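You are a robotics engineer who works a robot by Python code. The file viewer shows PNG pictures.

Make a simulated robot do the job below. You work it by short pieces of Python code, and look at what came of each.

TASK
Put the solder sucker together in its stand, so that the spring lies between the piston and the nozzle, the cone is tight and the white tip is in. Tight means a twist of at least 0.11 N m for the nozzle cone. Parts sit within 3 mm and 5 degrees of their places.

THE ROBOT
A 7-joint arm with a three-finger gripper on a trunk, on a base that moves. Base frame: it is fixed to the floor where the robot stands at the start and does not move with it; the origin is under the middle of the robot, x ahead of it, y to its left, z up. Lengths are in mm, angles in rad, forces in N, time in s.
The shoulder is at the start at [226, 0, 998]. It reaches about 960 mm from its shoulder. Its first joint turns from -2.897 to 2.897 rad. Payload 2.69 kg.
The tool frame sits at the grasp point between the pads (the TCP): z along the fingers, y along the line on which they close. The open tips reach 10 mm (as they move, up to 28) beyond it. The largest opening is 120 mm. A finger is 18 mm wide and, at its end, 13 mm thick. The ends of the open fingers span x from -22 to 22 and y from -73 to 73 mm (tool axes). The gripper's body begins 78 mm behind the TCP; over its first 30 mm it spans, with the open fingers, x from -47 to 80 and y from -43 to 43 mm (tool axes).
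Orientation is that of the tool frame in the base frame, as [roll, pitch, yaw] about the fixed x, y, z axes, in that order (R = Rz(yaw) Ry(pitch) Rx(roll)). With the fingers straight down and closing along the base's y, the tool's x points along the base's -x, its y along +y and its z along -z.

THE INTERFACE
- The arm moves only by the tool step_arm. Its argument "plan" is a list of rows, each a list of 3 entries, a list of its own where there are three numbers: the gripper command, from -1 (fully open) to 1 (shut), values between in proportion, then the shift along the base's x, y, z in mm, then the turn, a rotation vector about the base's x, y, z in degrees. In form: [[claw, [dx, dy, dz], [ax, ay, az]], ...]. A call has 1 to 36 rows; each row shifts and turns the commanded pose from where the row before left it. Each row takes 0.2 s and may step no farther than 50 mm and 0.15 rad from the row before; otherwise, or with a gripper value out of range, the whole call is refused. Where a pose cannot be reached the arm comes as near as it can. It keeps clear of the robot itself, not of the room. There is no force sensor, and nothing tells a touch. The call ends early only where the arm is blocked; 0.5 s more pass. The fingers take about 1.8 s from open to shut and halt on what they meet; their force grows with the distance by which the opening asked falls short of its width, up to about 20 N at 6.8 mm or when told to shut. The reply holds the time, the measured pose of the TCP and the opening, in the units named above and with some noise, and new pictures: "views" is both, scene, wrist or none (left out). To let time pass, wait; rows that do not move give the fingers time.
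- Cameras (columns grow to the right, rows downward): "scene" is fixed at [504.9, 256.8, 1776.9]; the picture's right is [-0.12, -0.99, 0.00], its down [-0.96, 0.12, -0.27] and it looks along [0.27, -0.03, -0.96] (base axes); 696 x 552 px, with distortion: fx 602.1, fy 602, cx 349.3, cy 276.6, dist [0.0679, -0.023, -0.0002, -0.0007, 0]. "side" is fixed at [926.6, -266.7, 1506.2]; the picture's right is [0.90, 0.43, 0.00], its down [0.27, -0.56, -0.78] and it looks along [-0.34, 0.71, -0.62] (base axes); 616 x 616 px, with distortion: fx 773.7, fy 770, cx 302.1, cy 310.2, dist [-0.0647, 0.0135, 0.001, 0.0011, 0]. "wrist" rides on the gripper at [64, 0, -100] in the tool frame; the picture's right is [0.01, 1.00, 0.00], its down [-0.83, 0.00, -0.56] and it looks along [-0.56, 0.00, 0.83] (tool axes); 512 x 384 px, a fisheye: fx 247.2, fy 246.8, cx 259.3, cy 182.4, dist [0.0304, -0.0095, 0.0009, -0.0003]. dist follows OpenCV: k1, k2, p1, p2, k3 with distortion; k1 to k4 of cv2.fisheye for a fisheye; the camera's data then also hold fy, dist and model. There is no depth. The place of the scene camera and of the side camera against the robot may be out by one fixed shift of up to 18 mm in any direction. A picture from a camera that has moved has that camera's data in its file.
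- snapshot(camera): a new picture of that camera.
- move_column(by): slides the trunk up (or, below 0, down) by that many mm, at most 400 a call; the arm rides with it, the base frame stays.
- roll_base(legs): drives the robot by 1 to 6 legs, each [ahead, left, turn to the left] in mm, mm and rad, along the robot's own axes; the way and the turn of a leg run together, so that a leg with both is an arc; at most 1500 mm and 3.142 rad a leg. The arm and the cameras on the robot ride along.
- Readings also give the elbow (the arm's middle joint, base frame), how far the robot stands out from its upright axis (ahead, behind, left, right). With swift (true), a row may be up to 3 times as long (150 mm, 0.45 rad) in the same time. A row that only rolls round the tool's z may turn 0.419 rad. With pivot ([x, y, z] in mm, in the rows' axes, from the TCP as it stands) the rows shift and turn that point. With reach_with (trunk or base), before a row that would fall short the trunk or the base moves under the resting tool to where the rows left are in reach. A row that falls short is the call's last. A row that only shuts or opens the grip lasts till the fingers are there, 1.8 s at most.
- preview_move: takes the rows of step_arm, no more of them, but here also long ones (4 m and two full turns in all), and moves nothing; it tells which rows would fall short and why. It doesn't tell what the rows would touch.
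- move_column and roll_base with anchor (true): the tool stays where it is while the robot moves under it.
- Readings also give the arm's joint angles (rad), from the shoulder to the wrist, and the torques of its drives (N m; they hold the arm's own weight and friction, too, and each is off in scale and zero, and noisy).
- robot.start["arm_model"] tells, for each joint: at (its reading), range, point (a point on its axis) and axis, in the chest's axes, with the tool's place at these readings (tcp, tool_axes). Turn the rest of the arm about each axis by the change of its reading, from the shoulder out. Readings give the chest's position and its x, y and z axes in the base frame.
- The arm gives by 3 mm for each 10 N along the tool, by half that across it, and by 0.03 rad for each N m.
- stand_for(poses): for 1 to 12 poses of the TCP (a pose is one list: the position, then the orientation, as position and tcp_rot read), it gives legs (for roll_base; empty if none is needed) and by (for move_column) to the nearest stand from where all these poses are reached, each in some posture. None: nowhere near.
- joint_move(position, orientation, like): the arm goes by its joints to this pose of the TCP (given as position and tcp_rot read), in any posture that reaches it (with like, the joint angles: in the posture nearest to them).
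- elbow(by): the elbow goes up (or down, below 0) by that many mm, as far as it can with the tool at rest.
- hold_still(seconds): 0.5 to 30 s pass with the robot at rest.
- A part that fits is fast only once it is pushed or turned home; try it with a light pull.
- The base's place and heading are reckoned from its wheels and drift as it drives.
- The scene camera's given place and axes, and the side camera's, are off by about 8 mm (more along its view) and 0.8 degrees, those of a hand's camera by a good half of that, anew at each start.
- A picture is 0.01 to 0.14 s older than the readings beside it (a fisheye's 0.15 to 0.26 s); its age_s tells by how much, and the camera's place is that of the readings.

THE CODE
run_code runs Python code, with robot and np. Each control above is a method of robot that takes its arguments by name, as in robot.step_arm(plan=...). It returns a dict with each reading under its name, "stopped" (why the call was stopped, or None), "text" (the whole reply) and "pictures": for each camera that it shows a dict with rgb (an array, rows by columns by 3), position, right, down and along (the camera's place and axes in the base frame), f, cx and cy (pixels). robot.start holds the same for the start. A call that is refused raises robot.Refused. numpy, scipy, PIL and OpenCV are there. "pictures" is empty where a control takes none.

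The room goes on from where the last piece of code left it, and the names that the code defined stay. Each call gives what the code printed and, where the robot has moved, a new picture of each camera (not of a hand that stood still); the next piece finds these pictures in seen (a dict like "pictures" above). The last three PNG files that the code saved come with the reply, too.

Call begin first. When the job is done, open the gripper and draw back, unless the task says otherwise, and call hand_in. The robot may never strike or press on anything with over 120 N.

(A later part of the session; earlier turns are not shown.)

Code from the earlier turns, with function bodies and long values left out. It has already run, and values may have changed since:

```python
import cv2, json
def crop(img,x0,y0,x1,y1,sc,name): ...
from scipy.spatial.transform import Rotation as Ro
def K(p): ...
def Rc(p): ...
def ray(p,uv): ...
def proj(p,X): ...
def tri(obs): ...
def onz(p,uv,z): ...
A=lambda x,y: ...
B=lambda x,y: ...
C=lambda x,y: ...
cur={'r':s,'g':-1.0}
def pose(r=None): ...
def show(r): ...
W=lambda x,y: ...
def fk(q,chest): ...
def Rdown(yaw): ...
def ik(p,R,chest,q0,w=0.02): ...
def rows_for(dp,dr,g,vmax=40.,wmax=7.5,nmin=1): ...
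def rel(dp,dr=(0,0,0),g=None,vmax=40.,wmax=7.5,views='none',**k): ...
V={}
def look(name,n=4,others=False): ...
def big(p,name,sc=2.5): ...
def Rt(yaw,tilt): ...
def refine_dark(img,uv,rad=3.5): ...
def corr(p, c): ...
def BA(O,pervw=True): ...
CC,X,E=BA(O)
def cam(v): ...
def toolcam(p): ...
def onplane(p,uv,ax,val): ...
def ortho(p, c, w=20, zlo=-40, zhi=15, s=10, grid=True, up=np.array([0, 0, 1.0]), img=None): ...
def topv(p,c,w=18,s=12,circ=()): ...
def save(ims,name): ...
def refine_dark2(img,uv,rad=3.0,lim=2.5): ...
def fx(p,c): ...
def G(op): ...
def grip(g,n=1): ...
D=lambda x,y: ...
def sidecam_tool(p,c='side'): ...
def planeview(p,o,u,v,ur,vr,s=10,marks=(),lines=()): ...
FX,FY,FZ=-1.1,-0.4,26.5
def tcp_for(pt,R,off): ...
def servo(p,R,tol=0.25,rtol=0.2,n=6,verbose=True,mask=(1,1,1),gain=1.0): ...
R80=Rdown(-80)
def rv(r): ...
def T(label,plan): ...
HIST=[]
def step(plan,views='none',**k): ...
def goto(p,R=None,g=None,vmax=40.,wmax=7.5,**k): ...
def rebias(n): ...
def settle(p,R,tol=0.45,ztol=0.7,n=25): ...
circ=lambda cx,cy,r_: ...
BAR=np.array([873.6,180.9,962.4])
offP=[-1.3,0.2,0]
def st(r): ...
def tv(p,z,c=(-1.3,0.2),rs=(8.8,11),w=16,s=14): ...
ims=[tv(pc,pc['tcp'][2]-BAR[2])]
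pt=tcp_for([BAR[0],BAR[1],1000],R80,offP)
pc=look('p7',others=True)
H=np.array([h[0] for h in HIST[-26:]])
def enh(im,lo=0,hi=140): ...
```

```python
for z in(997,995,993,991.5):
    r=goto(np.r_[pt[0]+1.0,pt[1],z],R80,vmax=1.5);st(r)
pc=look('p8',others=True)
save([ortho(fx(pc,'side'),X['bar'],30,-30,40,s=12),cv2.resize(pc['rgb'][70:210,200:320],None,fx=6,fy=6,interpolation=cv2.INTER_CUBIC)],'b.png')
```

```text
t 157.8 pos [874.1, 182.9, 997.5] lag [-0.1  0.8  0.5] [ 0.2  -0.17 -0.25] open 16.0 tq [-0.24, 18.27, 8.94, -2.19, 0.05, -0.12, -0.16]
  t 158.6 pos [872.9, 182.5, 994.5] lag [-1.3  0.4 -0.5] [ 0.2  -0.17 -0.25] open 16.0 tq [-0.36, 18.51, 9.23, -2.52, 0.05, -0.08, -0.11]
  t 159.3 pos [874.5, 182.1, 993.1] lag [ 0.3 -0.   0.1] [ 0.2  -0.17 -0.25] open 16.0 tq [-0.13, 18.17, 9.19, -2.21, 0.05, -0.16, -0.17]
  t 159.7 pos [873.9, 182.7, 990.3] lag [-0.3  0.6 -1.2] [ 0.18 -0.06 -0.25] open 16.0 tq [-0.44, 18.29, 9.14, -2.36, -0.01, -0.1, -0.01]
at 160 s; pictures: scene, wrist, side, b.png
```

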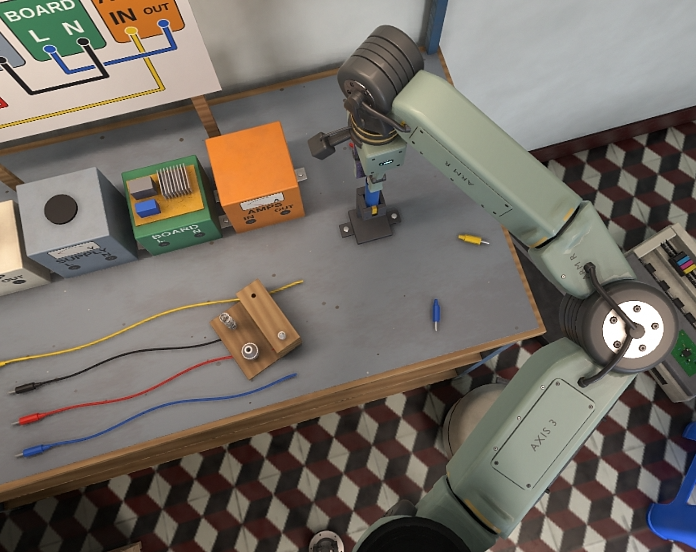

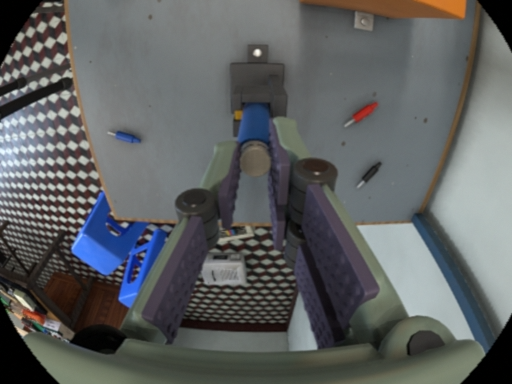

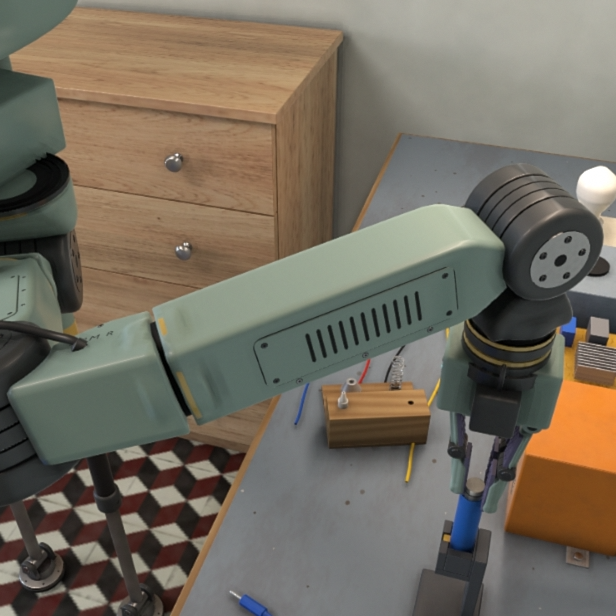

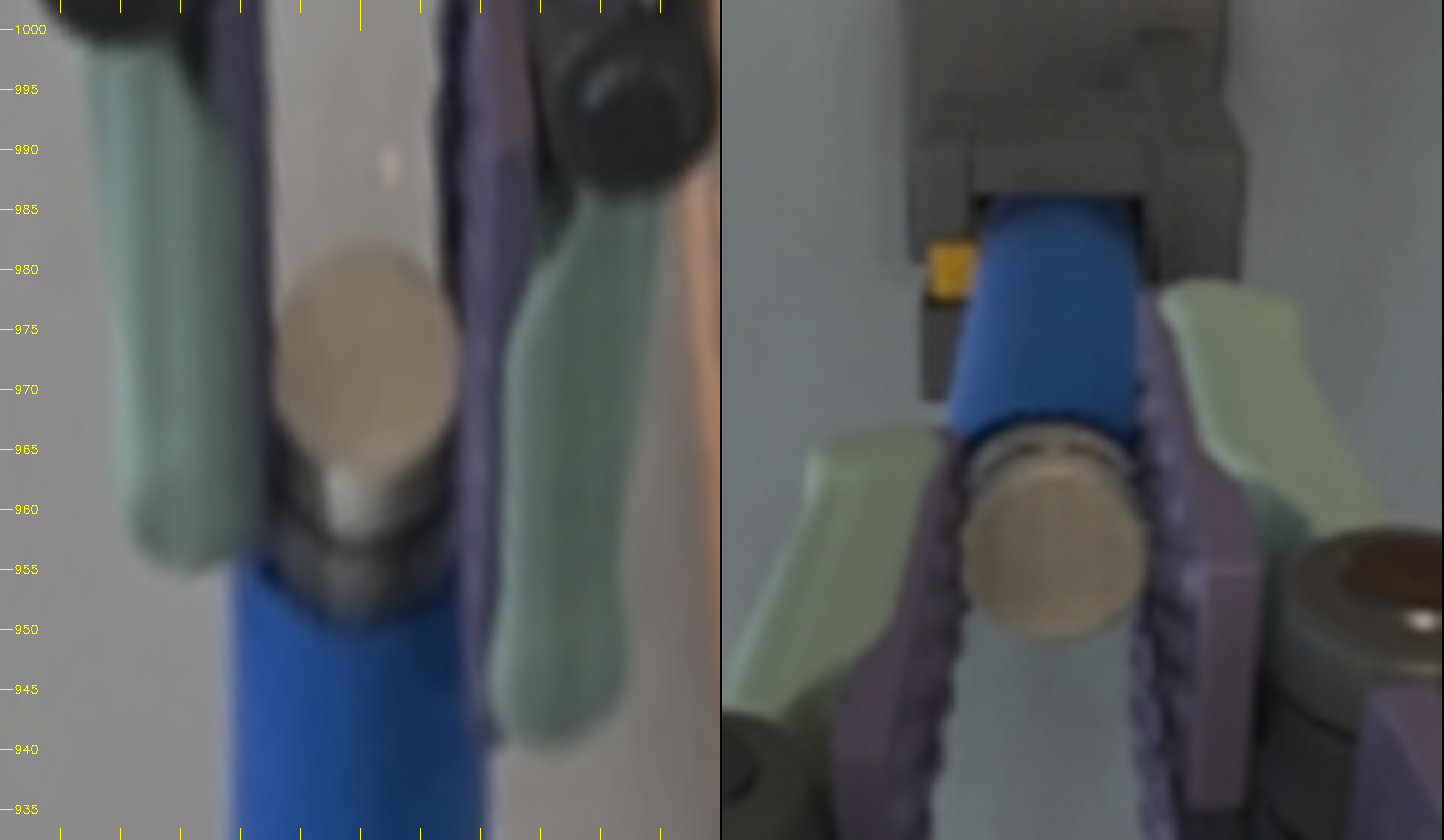

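```python
r=grip(G(26),3);st(r)
pc=look('p9',others=True)
r=rel([0,0,35],vmax=10);st(r)
pd=look('p10',others=True)
save([ortho(fx(q,'side'),X['bar'],35,-190,40,s=4) for q in(V['r1'],pc,pd)]+[cv2.resize(pd['rgb'][50:200,200:320],None,fx=6,fy=6,interpolation=cv2.INTER_CUBIC)],'b.png')
```

```text
t 161.4 pos [873.8, 182.7, 990.4] lag [-0.4  0.6 -1.1] [ 0.2  -0.17 -0.25] open 25.4 tq [-0.36, 18.82, 9.29, -2.52, 0.04, -0.06, -0.15]
  t 163.2 pos [874.2, 180.6, 1025.2] lag [ 0.  -1.5 -1.3] [ 0.18 -0.06 -0.25] open 25.4 tq [-0.48, 17.57, 8.57, -2.78, 0.0, -0.12, -0.09]
at 164 s; pictures: scene, wrist, side, b.png
```

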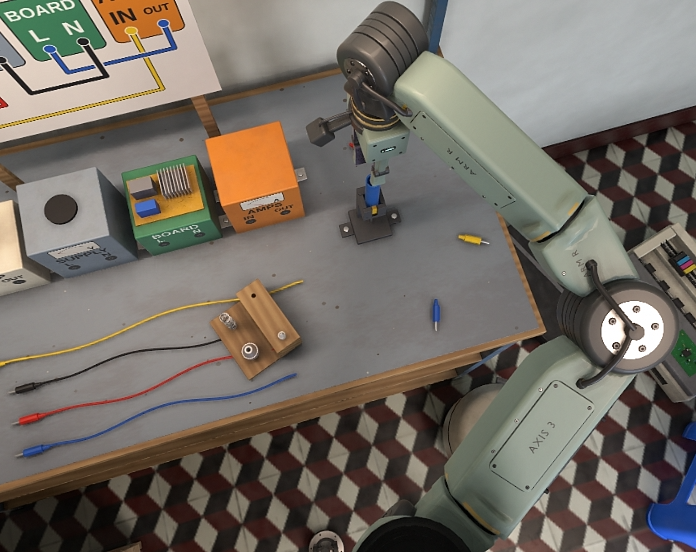

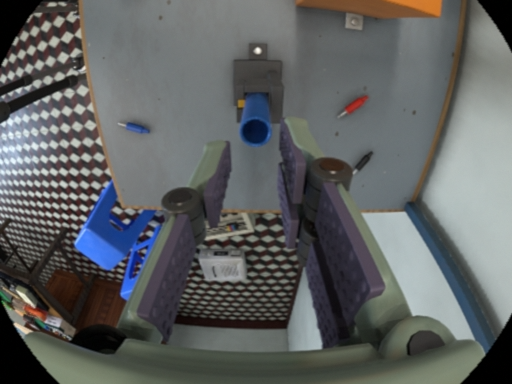

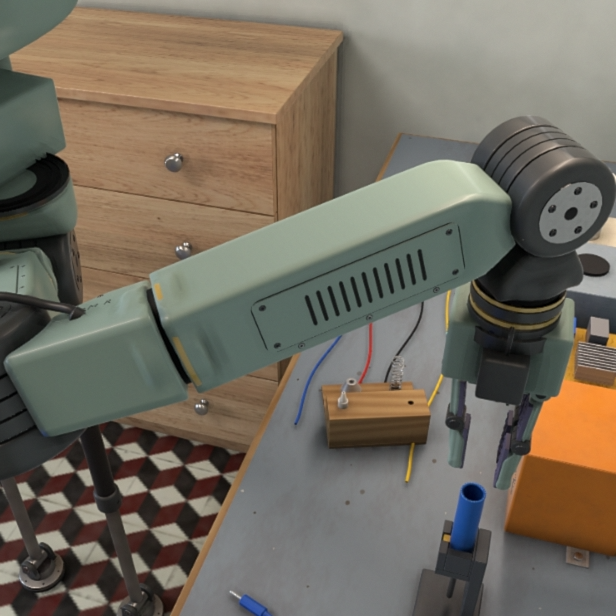

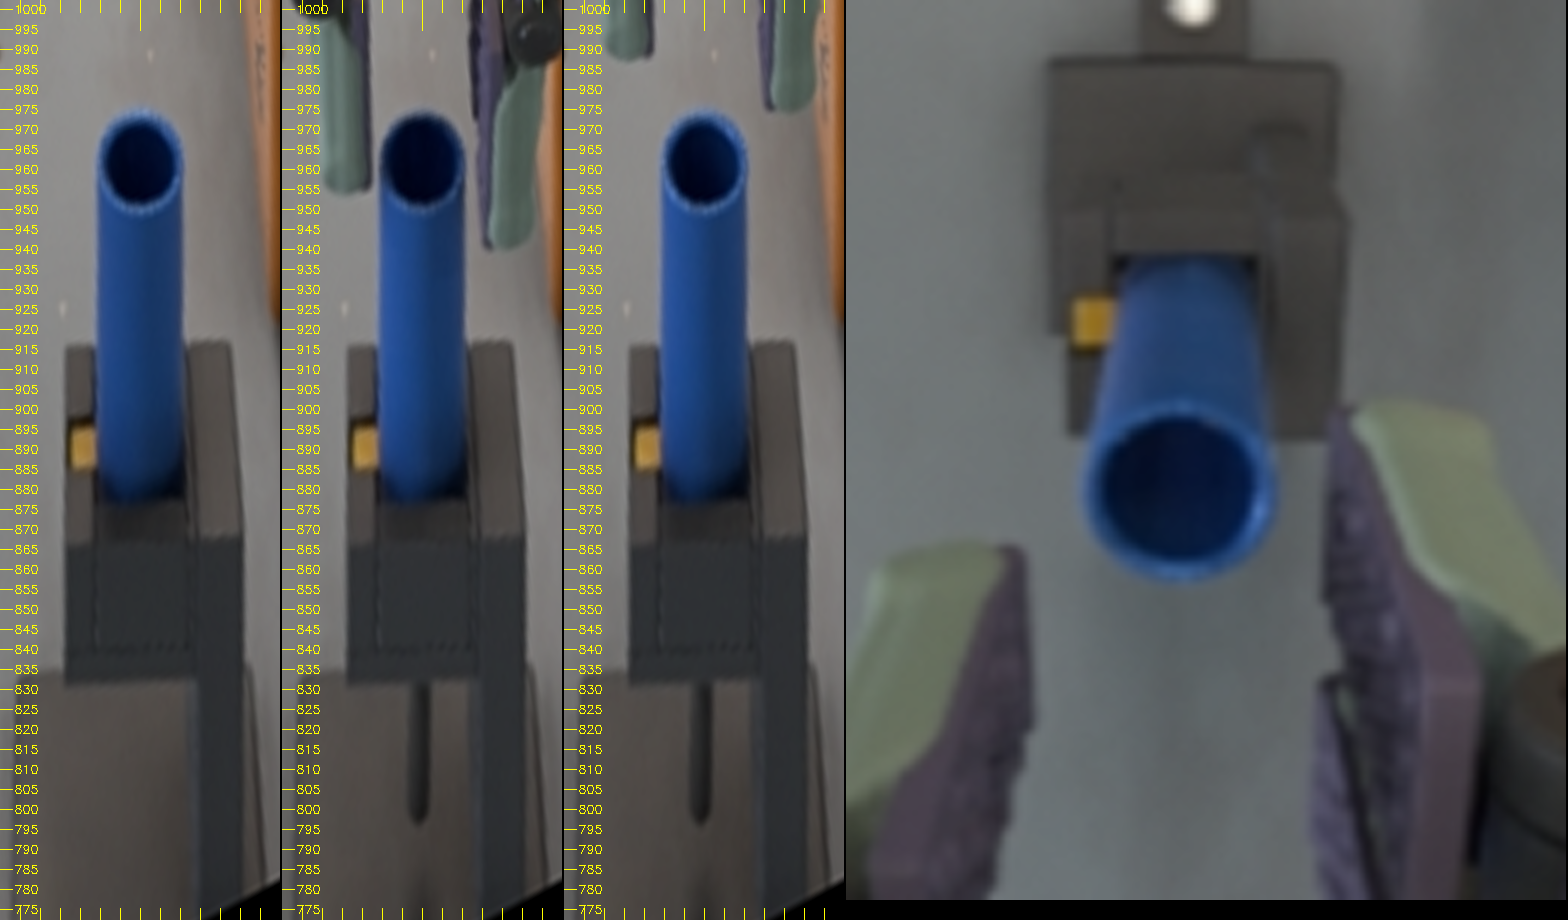

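```python
SP=np.array([721.9,432.8,852.9])
grip(G(34))
goto(tcp_for([SP[0],SP[1],1000],R80,[FX,FY,FZ]),R80,vmax=30)
r=goto(tcp_for([SP[0],SP[1],870],R80,[FX,FY,FZ]),R80,vmax=15);st(r)
p=look('s0',others=True)
save([topv(cam(p),SP,w=25,circ=[7]),topv(cam(p),np.r_[SP[:2],789],w=25,circ=[7]),topv(cam('r4'),SP,w=25,circ=[7])],'a.png')
save([ortho(fx(p,'side'),SP,25,-40,40,s=10),ortho(cam(p),SP,20,-85,15,s=8),ortho(cam('r3'),SP,20,-85,15,s=8),ortho(cam('r2'),SP,20,-85,15,s=8)],'b.png')
```

```text
t 168.9 pos [720.3, 432.2, 897.1] lag [-1.8 -1.8  0.6] [ 0.14 -0.13 -0.25] open 33.6 tq [0.16, 15.48, 9.09, -2.7, 0.09, -0.05, -0.12]
at 169 s; pictures: scene, wrist, side, a.png, b.png
```

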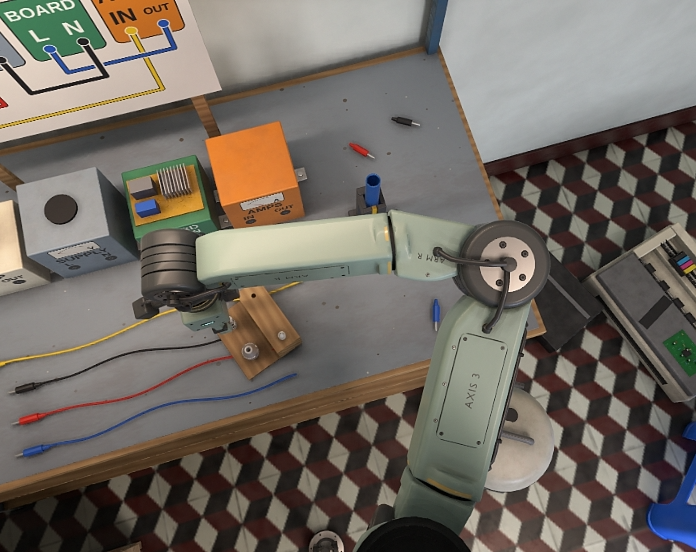

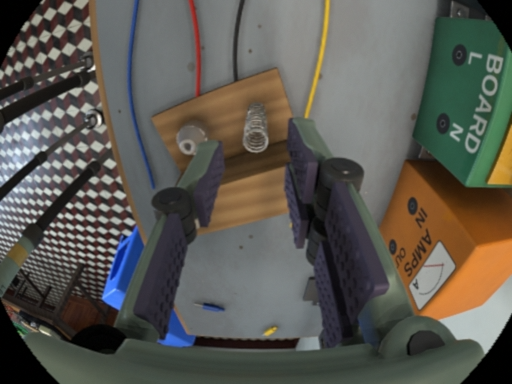

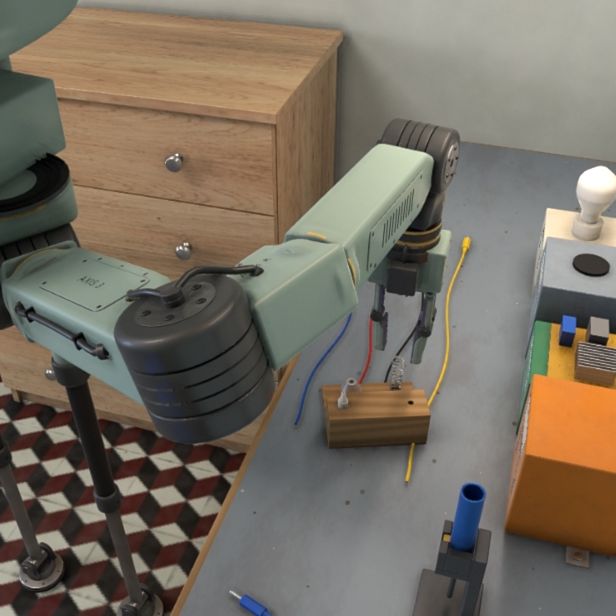

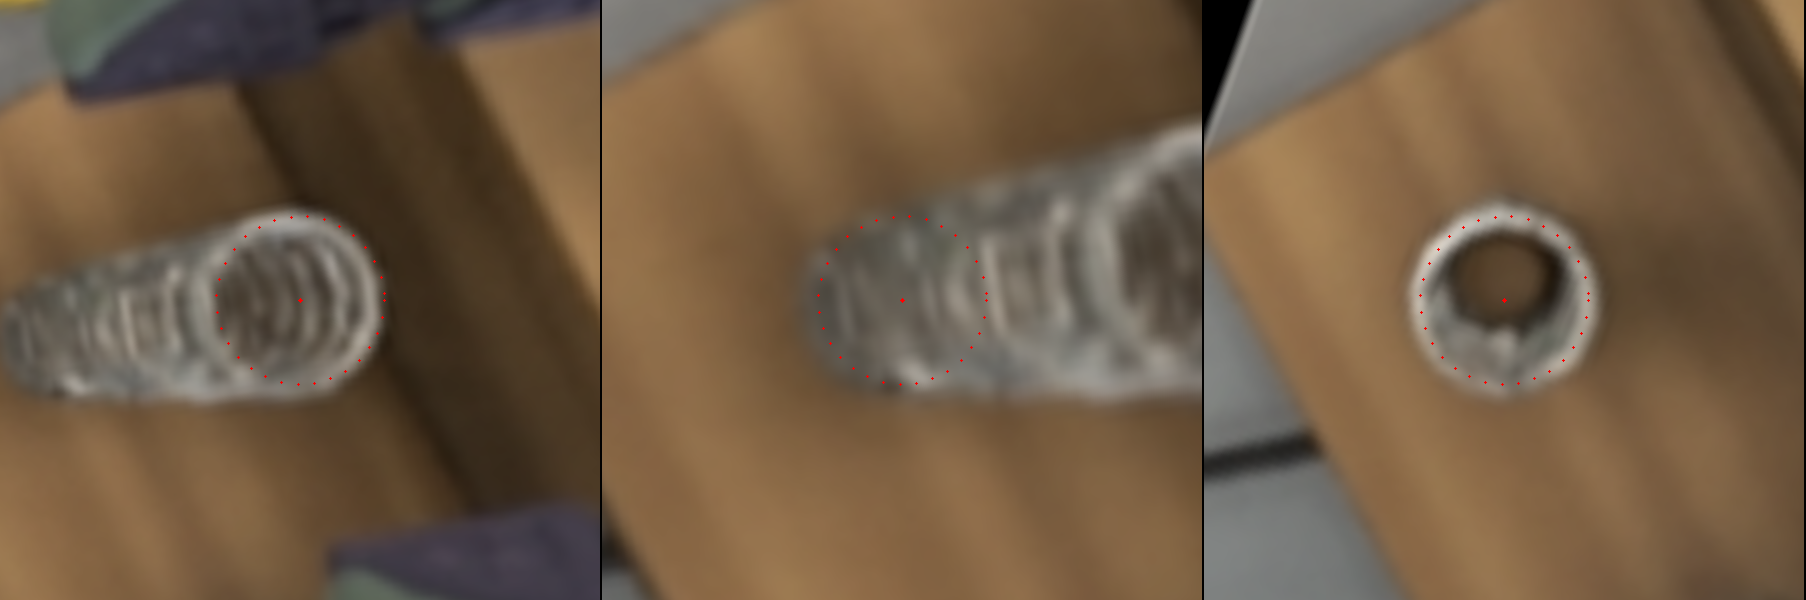

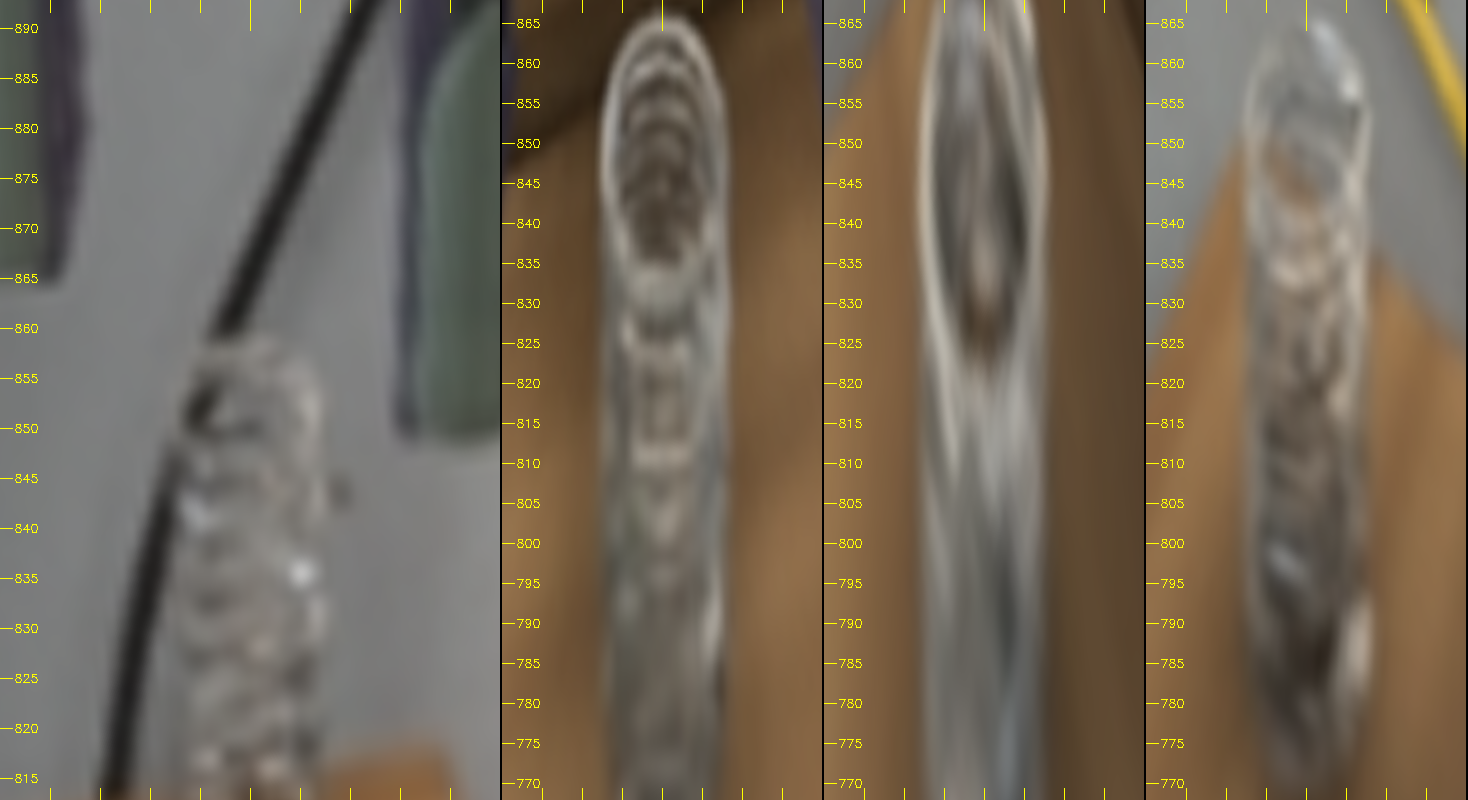

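```python
def settle(p,R,tol=0.5,ztol=1.0,n=25,bias=(0,0,0)):
    goto(np.array(p)-bias,R,vmax=8);es=[]
    for i in range(n):
        e=pose()[0]-p
        if np.hypot(e[0],e[1])<tol and abs(e[2])<ztol: break
        es.append(pose()[0]-cur['P'])
        m=np.sum(es,0)/(len(es)+2.)+np.array(bias)*2/(len(es)+2.)
        d=np.array(p)-m-cur['P'];g=cur['g']
        step([[g,(d+[0,0,2.0]).tolist(),[0,0,0]],[g,[0,0,0],[0,0,0]]]);step([[g,[0,0,-2.0],[0,0,0]],[g,[0,0,0],[0,0,0]]])
    print('settled after',i,'err',(pose()[0]-p).round(2),np.degrees((pose()[1]*R.inv()).as_rotvec()).round(2),'lag mean',np.round(np.mean(es,0),1) if es else None)
pp=tcp_for([721.9,433.0,839],R80,[-1.3,0.2,FZ])
settle(pp,R80)
p=look('s1',others=True)
save([ortho(fx(p,'side'),SP,25,-40,40,s=10),tv(p,p['tcp'][2]-852,rs=[7.5],w=25,s=14)],'a.png')
```

```text
settled after 5 err [-0.18 -0.35 -0.1 ] [ 0.13 -0.07 -0.25] lag mean [-1.3 -0.3  0.4]
at 177 s; pictures: scene, wrist, side, a.png
```

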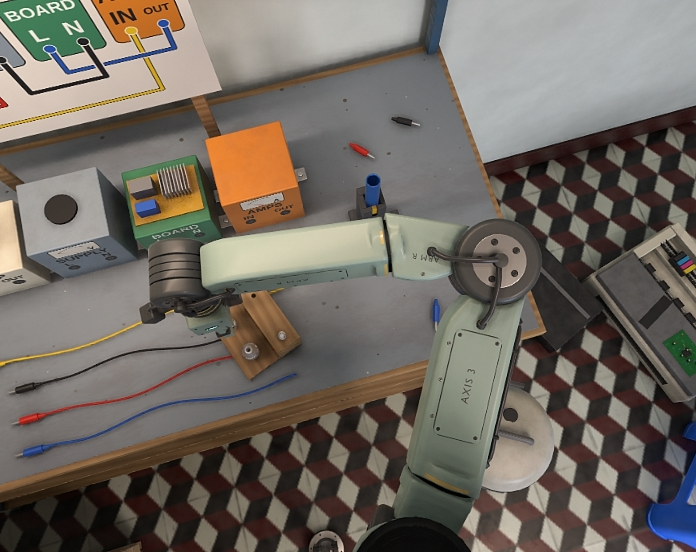

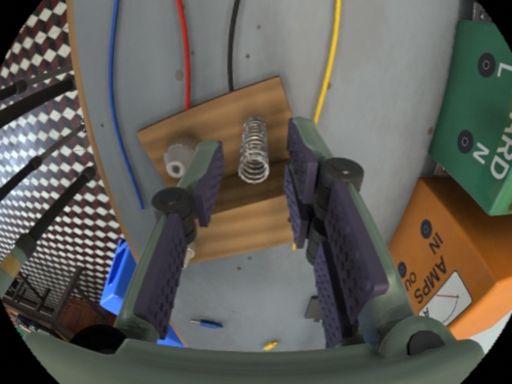

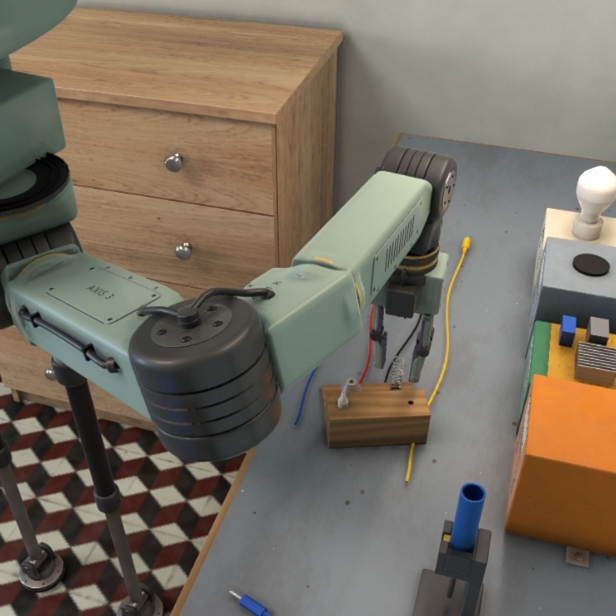

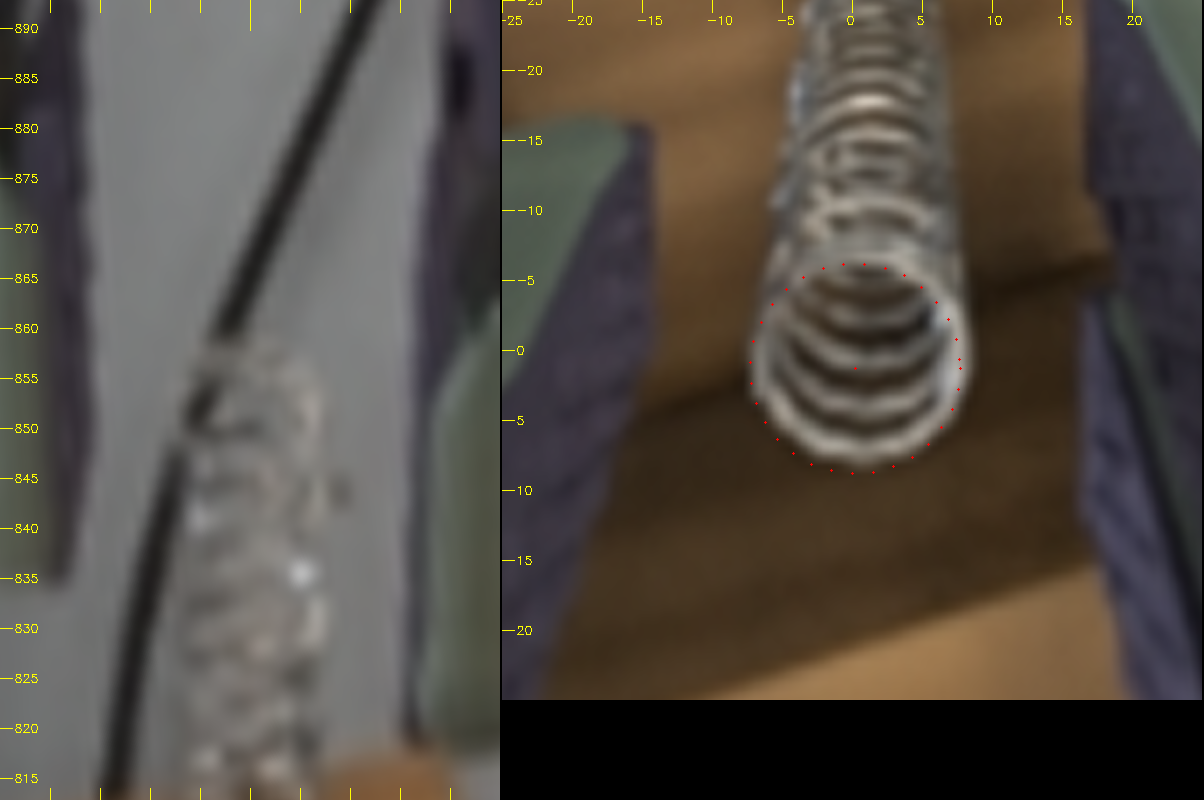

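```python
r=grip(G(18),2);st(r)
r=grip(G(11),3);st(r)
p=look('s2',others=True)
r=rel([0,0,15],vmax=4);st(r)
r=rel([0,0,45],vmax=6);st(r)
p2=look('s3',others=True)
save([tv(p,p['tcp'][2]-851,rs=[7.5],w=20,s=14),tv(p2,p['tcp'][2]-851,rs=[7.5],w=20,s=14)],'a.png')
save([ortho(fx(p2,'side'),SP,25,-40,90,s=6),planeview(toolcam(p2),[-1.3,0,0],[0,1,0],[0,0,1],(-20,20),(-5,110),s=7)],'b.png')
```

```text
t 177.8 pos [721.2, 433.9, 865.5] lag [-1.2 -0.5  0.3] [ 0.14 -0.13 -0.25] open 17.5 tq [-0.68, 15.51, 9.4, -1.87, 0.05, 0.0, -0.16]
  t 178.8 pos [721.2, 433.9, 865.5] lag [-1.2 -0.5  0.3] [ 0.13 -0.07 -0.25] open 14.0 tq [-1.04, 14.91, 9.1, -2.44, -0.03, -0.07, -0.13]
  t 180.4 pos [721.7, 434.8, 880.9] lag [-0.7  0.4  0.7] [ 0.11  0.05 -0.19] open 14.0 tq [-0.57, 15.62, 9.27, -2.64, -0.08, 0.06, -0.22]
  t 182.3 pos [720.6, 435.2, 925.2] lag [-1.8  0.8 -0. ] [ 0.12 -0.01 -0.19] open 14.0 tq [-0.62, 15.22, 9.01, -3.1, 0.1, 0.04, -0.19]
at 183 s; pictures: scene, wrist, side, a.png, b.png
```

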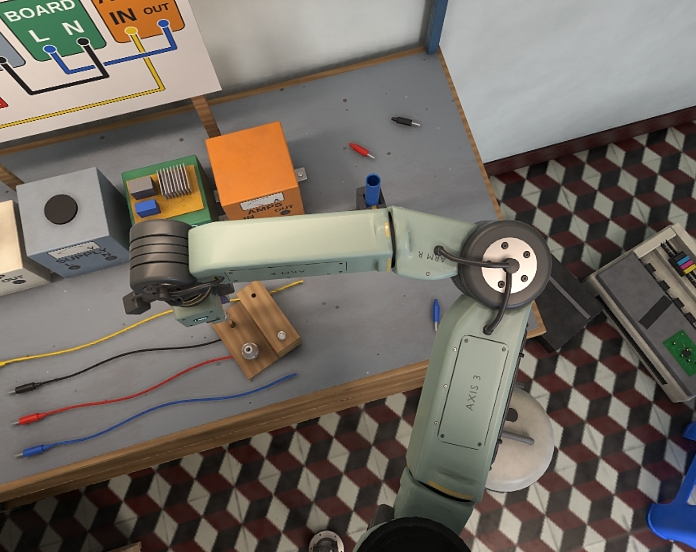

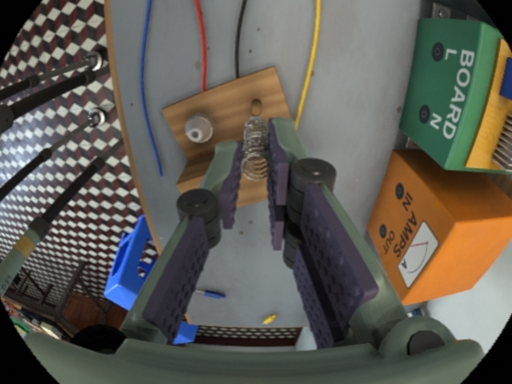

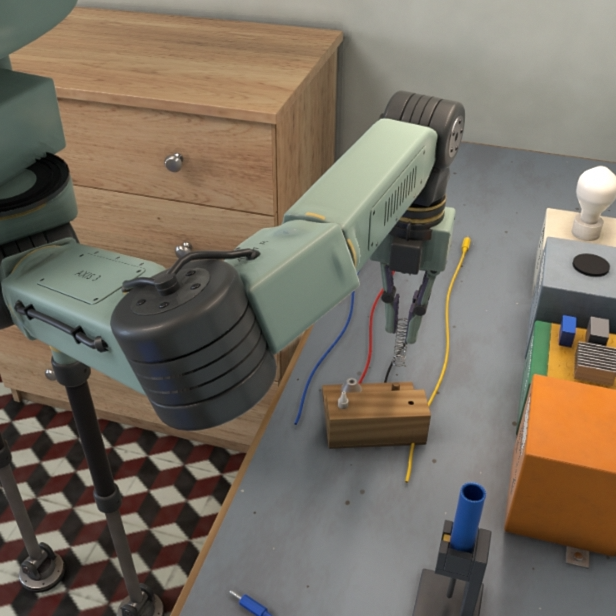

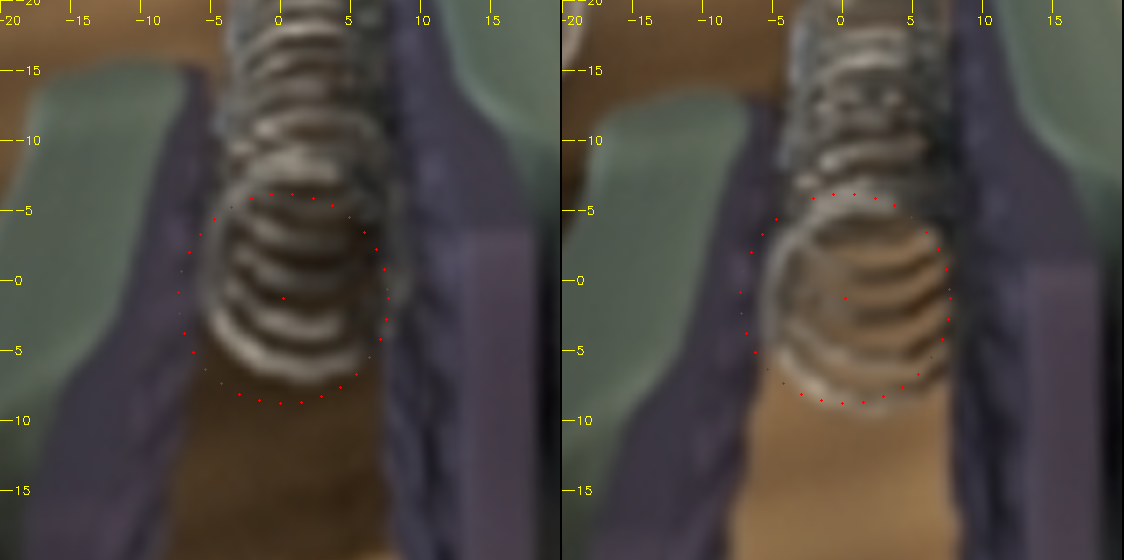

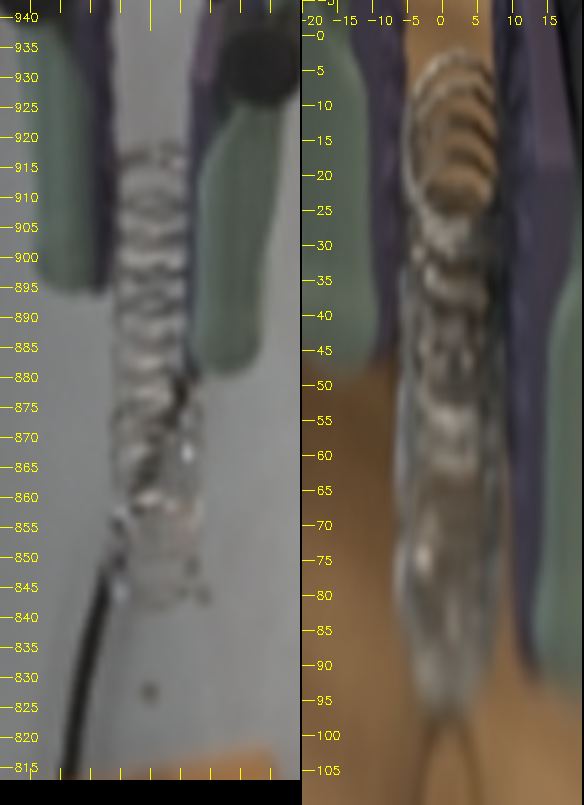

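```python
for k,p in V.items():
    Rt_=Ro.from_euler('xyz',p['rot']).as_matrix()
    print(k,(Rt_.T@(p['position']-p['tcp'])).round(2),(Rt_.T@p['along']).round(4),(Rt_.T@p['right']).round(4),p['tcp'],p['opening'])
save([cv2.resize(V[k]['rgb'][90:230,200:320],None,fx=5,fy=5,interpolation=cv2.INTER_CUBIC) for k in('s2','s3')],'a.png')
```

```text
r0 [ 64.5   -0.74 -99.97] [-0.556   0.0031  0.8312] [ 0.005   1.     -0.0004] [ 678.8  383.3 1000.9] 120.2
r1 [  64.39    0.82 -100.84] [-0.558   0.0026  0.8298] [ 0.0024  1.     -0.0014] [719.3 384.7 935.1] 120.2
r2 [  62.26   -2.1  -101.04] [-0.5568  0.0017  0.8306] [0.0039 1.     0.0005] [715.4 386.7 934.2] 120.2
r3 [  64.72   -0.06 -101.13] [-0.5556  0.002   0.8314] [0.0047 0.9999 0.0008] [716.3 385.4 935.7] 120.2
r4 [  64.65   -0.32 -101.27] [-0.555   0.0064  0.8319] [ 0.0057  1.     -0.0039] [709.4 373.9 933.4] 120.2
r5 [ 64.81   0.11 -99.23] [-0.5561  0.0054  0.8311] [ 0.0069  1.     -0.0018] [705.1 385.6 937. ] 120.2
r6 [ 63.66   0.18 -98.78] [-0.5546  0.0012  0.8322] [0.0044 1.     0.0015] [661.9 385.1 916.6] 120.2
r7 [ 63.52  -1.33 -98.95] [-0.5556  0.001   0.8314] [0.0028 1.     0.0007] [716.7 385.6 934.7] 120.2
b0 [  65.4    -0.86 -100.2 ] [-0.5585  0.0008  0.8294] [0.0031 1.     0.0011] [ 866.4  178.4 1015.2] 120.2
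b1 [ 64.89  -0.27 -99.1 ] [-0.5571  0.0016  0.8305] [0.005  1.     0.0013] [ 883.7  178.7 1010.5] 120.2
b2 [  64.57   -1.17 -101.67] [-0.557   0.0019  0.8306] [ 0.0034  1.     -0.0001] [ 871.   165.2 1008.9] 120.2
g26 [  63.43   -0.8  -100.77] [-0.5564  0.0026  0.8309] [0.0058 1.0001 0.0008] [ 829.5  181.  1021.8] 26.5
g14 [  63.43   -0.8  -100.77] [-0.5564  0.0026  0.8309] [0.0058 1.0001 0.0008] [ 829.5  181.  1021.8] 14.6
g0 [  63.43   -0.8  -100.77] [-0.5564  0.0026  0.8309] [0.0058 1.0001 0.0008] [ 829.5  181.  1021.8] 0.0
p0 [  65.71    1.76 -101.  ] [-0.5568  0.0001  0.8305] [0.005  1.     0.0032] [755.  388.2 916.1] 35.9
p1 [  64.77   -0.02 -101.41] [-0.5568  0.0017  0.8306] [0.0051 1.     0.0013] [756.1 388.9 897.9] 35.9
p2 [  64.77    0.18 -101.41] [-0.5568  0.0001  0.8307] [0.005  1.     0.0032] [756.1 388.9 897.8] 16.0
p3 [  65.72   -0.07 -100.3 ] [-0.5547  0.0032  0.8321] [ 0.0047  1.0001 -0.0006] [755.4 388.6 916.9] 16.0
p4 [  63.6    -0.12 -101.41] [-0.5552  0.0007  0.8316] [0.0049 1.     0.0024] [756.  389.6 961.3] 16.0
p5 [  62.96    0.68 -102.01] [-0.5569  0.0011  0.8306] [0.0048 1.     0.0019] [ 870.3  182.6 1092.5] 16.0
p6 [  63.84    0.22 -100.91] [-0.5557  0.0003  0.8313] [0.0048 1.0001 0.0029] [ 873.9  181.1 1023.8] 16.0
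p7 [  64.39   -0.59 -101.81] [-0.5557  0.0022  0.8314] [0.0056 1.     0.001 ] [874.4 183.  999.1] 16.0
p8 [  64.57    0.15 -103.01] [-0.5573 -0.0003  0.8303] [0.0051 1.     0.0038] [873.9 182.7 990.3] 16.0
p9 [  64.56    0.25 -103.01] [-0.5572 -0.0003  0.8303] [0.0051 1.     0.0038] [873.8 182.7 990.4] 25.4
p10 [  67.19   -0.52 -101.6 ] [-0.557   0.0024  0.8305] [0.0062 1.     0.0012] [ 874.3  180.5 1024.8] 25.4
s0 [  64.63    0.88 -100.77] [-0.554   0.0015  0.8326] [0.0053 0.9999 0.0017] [720.4 432.2 897.3] 33.6
s1 [  65.42    0.92 -100.97] [-0.5538  0.0004  0.8327] [0.0039 0.9999 0.0022] [721.2 433.9 865.5] 33.6
s2 [  65.4     1.02 -100.87] [-0.5541 -0.0001  0.8325] [0.0038 1.     0.0026] [721.2 433.9 865.5] 14.0
s3 [  63.26    1.02 -101.07] [-0.555   0.0011  0.8319] [0.0041 1.     0.0016] [720.6 435.3 925.2] 14.0
at 183 s; pictures: a.png
```

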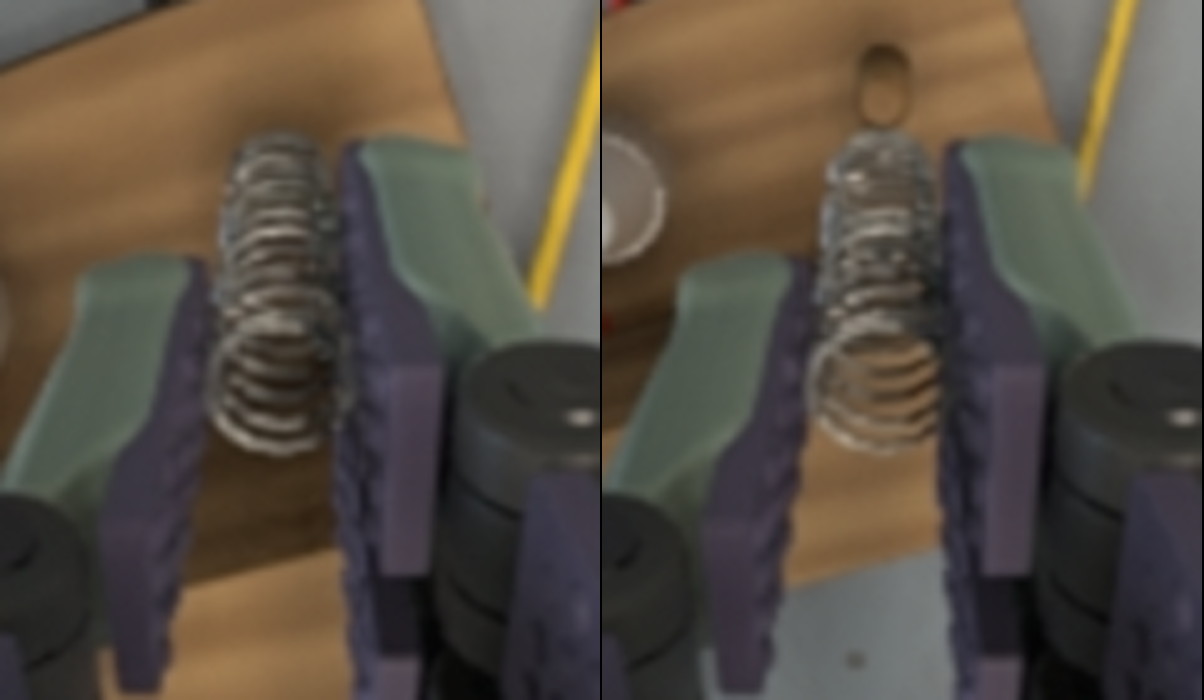

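```python
RCT=Ro.from_matrix([Ro.from_euler('xyz',p['rot']).as_matrix().T@Rc(p) for p in V.values()]).mean()
OCT=np.array([64.4,0,-100.7])
def tp(p):
    R=Ro.from_matrix(Rc(p))*RCT.inv();return p['position']-R.apply(OCT),R
def true(): return tp(robot.snapshot(camera='wrist')['pictures']['wrist'])
def intool(q,p):
    t,R=tp(p);q=dict(q);Rm=R.as_matrix();q['position']=Rm.T@(q['position']-t);M=Rm.T@Rc(q);q['right'],q['down'],q['along']=M.T;return q
def toolcam(p): return intool(corr(p,CC),p)
def sidecam_tool(p,c='side'): return intool(fx(p,c),p)
def lag():
    t,R=true();return t-cur['P'],np.degrees((R*cur['R'].inv()).as_rotvec())
def st(r=None):
    r=r or cur['r'];t,R=true();print('  t',r['clock'],'true',t.round(1),'lag',(t-cur['P']).round(2),np.degrees((R*cur['R'].inv()).as_rotvec()).round(2),'open',r['opening'],'tq',r['joint torques'])
st()
for d in[(0,0,3),(0.3,0,0),(0.3,0,0),(0.3,0,0),(-1,0,0),(0,.5,0),(0,-.5,0),(0,0,10),(0,0,-3),(0,0,60)]:
    rel(d,vmax=10);print(d,end='');st()
```

```text
t 182.8 true [721.7 434.5 925.5] lag [-0.69  0.04  0.25] [ 0.19  0.02 -0.23] open 14.0 tq [-0.14, 15.18, 8.83, -3.18, 0.04, -0.08, -0.14]
(0, 0, 3)  t 183.5 true [721.6 434.3 928.8] lag [-0.78 -0.16  0.57] [ 0.19 -0.06 -0.18] open 14.0 tq [-0.39, 15.24, 8.57, -2.98, 0.16, -0.02, -0.08]
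(0.3, 0, 0)  t 183.8 true [721.9 434.7 928.5] lag [-0.79  0.31  0.28] [ 0.17 -0.06 -0.18] open 14.0 tq [-0.23, 14.93, 8.62, -3.27, 0.0, 0.01, -0.12]
(0.3, 0, 0)  t 184.1 true [721.8 434.7 928.5] lag [-1.18  0.23  0.27] [ 0.18 -0.06 -0.17] open 14.0 tq [-0.58, 14.79, 8.6, -2.48, 0.03, -0.04, -0.1]
(0.3, 0, 0)  t 184.4 true [721.8 434.7 928.5] lag [-1.48  0.24  0.27] [ 0.18 -0.06 -0.17] open 14.0 tq [-0.36, 15.08, 8.73, -2.99, 0.06, 0.02, -0.11]
(-1, 0, 0)  t 184.9 true [721.8 434.1 928.5] lag [-0.46 -0.29  0.24] [ 0.11 -0.02 -0.17] open 14.0 tq [-0.32, 15.5, 9.05, -2.91, 0.09, -0.07, -0.08]
(0, 0.5, 0)  t 185.5 true [722.3 435.  927.6] lag [-0.02  0.09 -0.66] [ 0.22 -0.12 -0.21] open 14.0 tq [-1.0, 15.63, 8.51, -3.65, 0.02, 0.06, -0.09]
(0, -0.5, 0)  t 185.8 true [722.3 435.  927.7] lag [ 0.01  0.6  -0.56] [ 0.23 -0.14 -0.22] open 14.0 tq [0.03, 15.24, 8.82, -2.97, 0.1, -0.13, -0.1]
(0, 0, 10)  t 186.5 true [722.8 433.8 937.8] lag [ 0.56 -0.61 -0.42] [ 0.16  0.03 -0.17] open 14.0 tq [-0.51, 15.63, 8.57, -3.25, 0.1, -0.1, -0.09]
(0, 0, -3)  t 187.1 true [722.1 433.9 935.4] lag [-0.19 -0.53  0.17] [ 0.27 -0.05 -0.27] open 14.0 tq [-0.03, 15.14, 9.23, -3.19, 0.11, -0.01, -0.09]
(0, 0, 60)  t 188.6 true [721.3 433.1 996. ] lag [-0.97 -1.35  0.8 ] [ 0.25 -0.08 -0.19] open 14.0 tq [-1.07, 14.46, 8.37, -4.33, 0.11, 0.11, -0.13]
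at 189 s; pictures: scene, wrist, side
```

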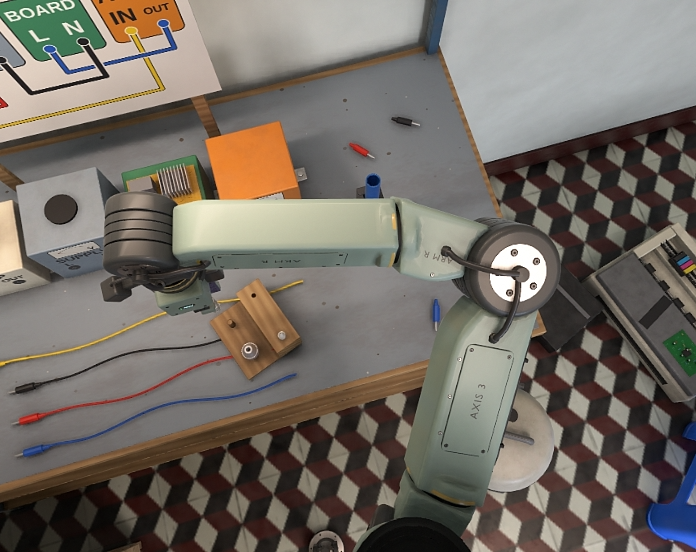

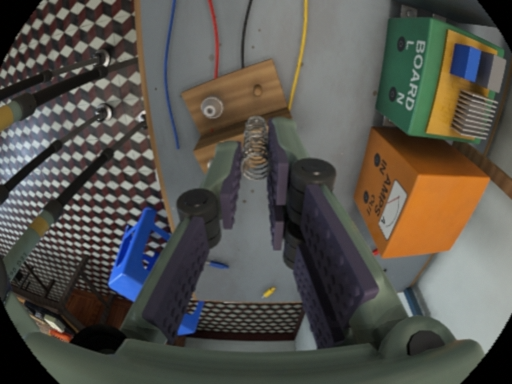

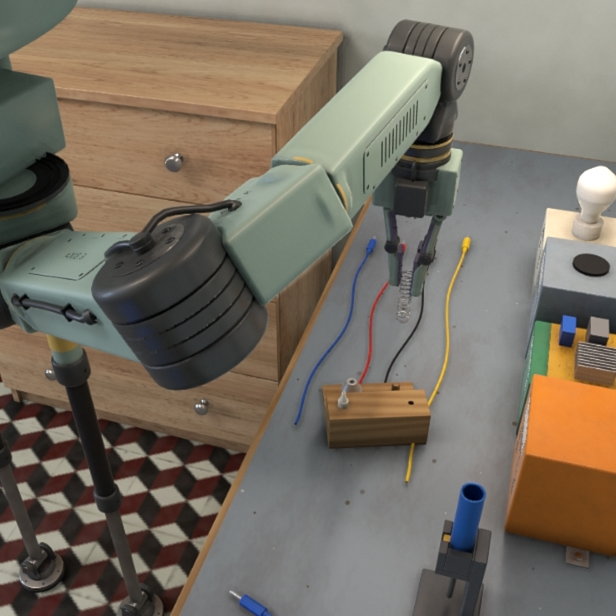

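```python
def look2(name,**k):
    p=look(name,others=True,**k);p['cmd']=cur['P'].copy();p['cmdR']=cur['R'];return p
goto([cur['P'][0],cur['P'][1],1070],R80,vmax=20)
goto([873.2,181.9,1070],R80,vmax=20)
goto([873.2,181.9,1050],R80,vmax=5);st()
p=look2('s4')
def tv(p,z,c=(-0.4,0.4),rs=(8.8,11),w=16,s=14):
    t=toolcam(p);m=[]
    for r_ in rs:m+=circ(c[1],-c[0],r_)
    return planeview(t,[0,0,z],[0,1,0],[-1,0,0],(-w,w),(-w,w),s=s,marks=m)
save([tv(p,1050-962.4,w=20),tv(p,77.5,rs=[7.5],w=20),tv(p,14.5,rs=[7.5],w=20)],'a.png')
save([ortho(fx(p,'side'),BAR,25,-25,90,s=8),ortho(fx(p,'scene'),BAR,25,-25,90,s=8)],'b.png')
```

```text
t 194.5 true [ 873.2  182.6 1050.8] lag [-0.05  0.67  0.82] [ 0.31 -0.3  -0.24] open 14.0 tq [-0.2, 18.53, 8.51, -1.99, 0.03, -0.05, -0.11]
at 195 s; pictures: scene, wrist, side, a.png, b.png
```

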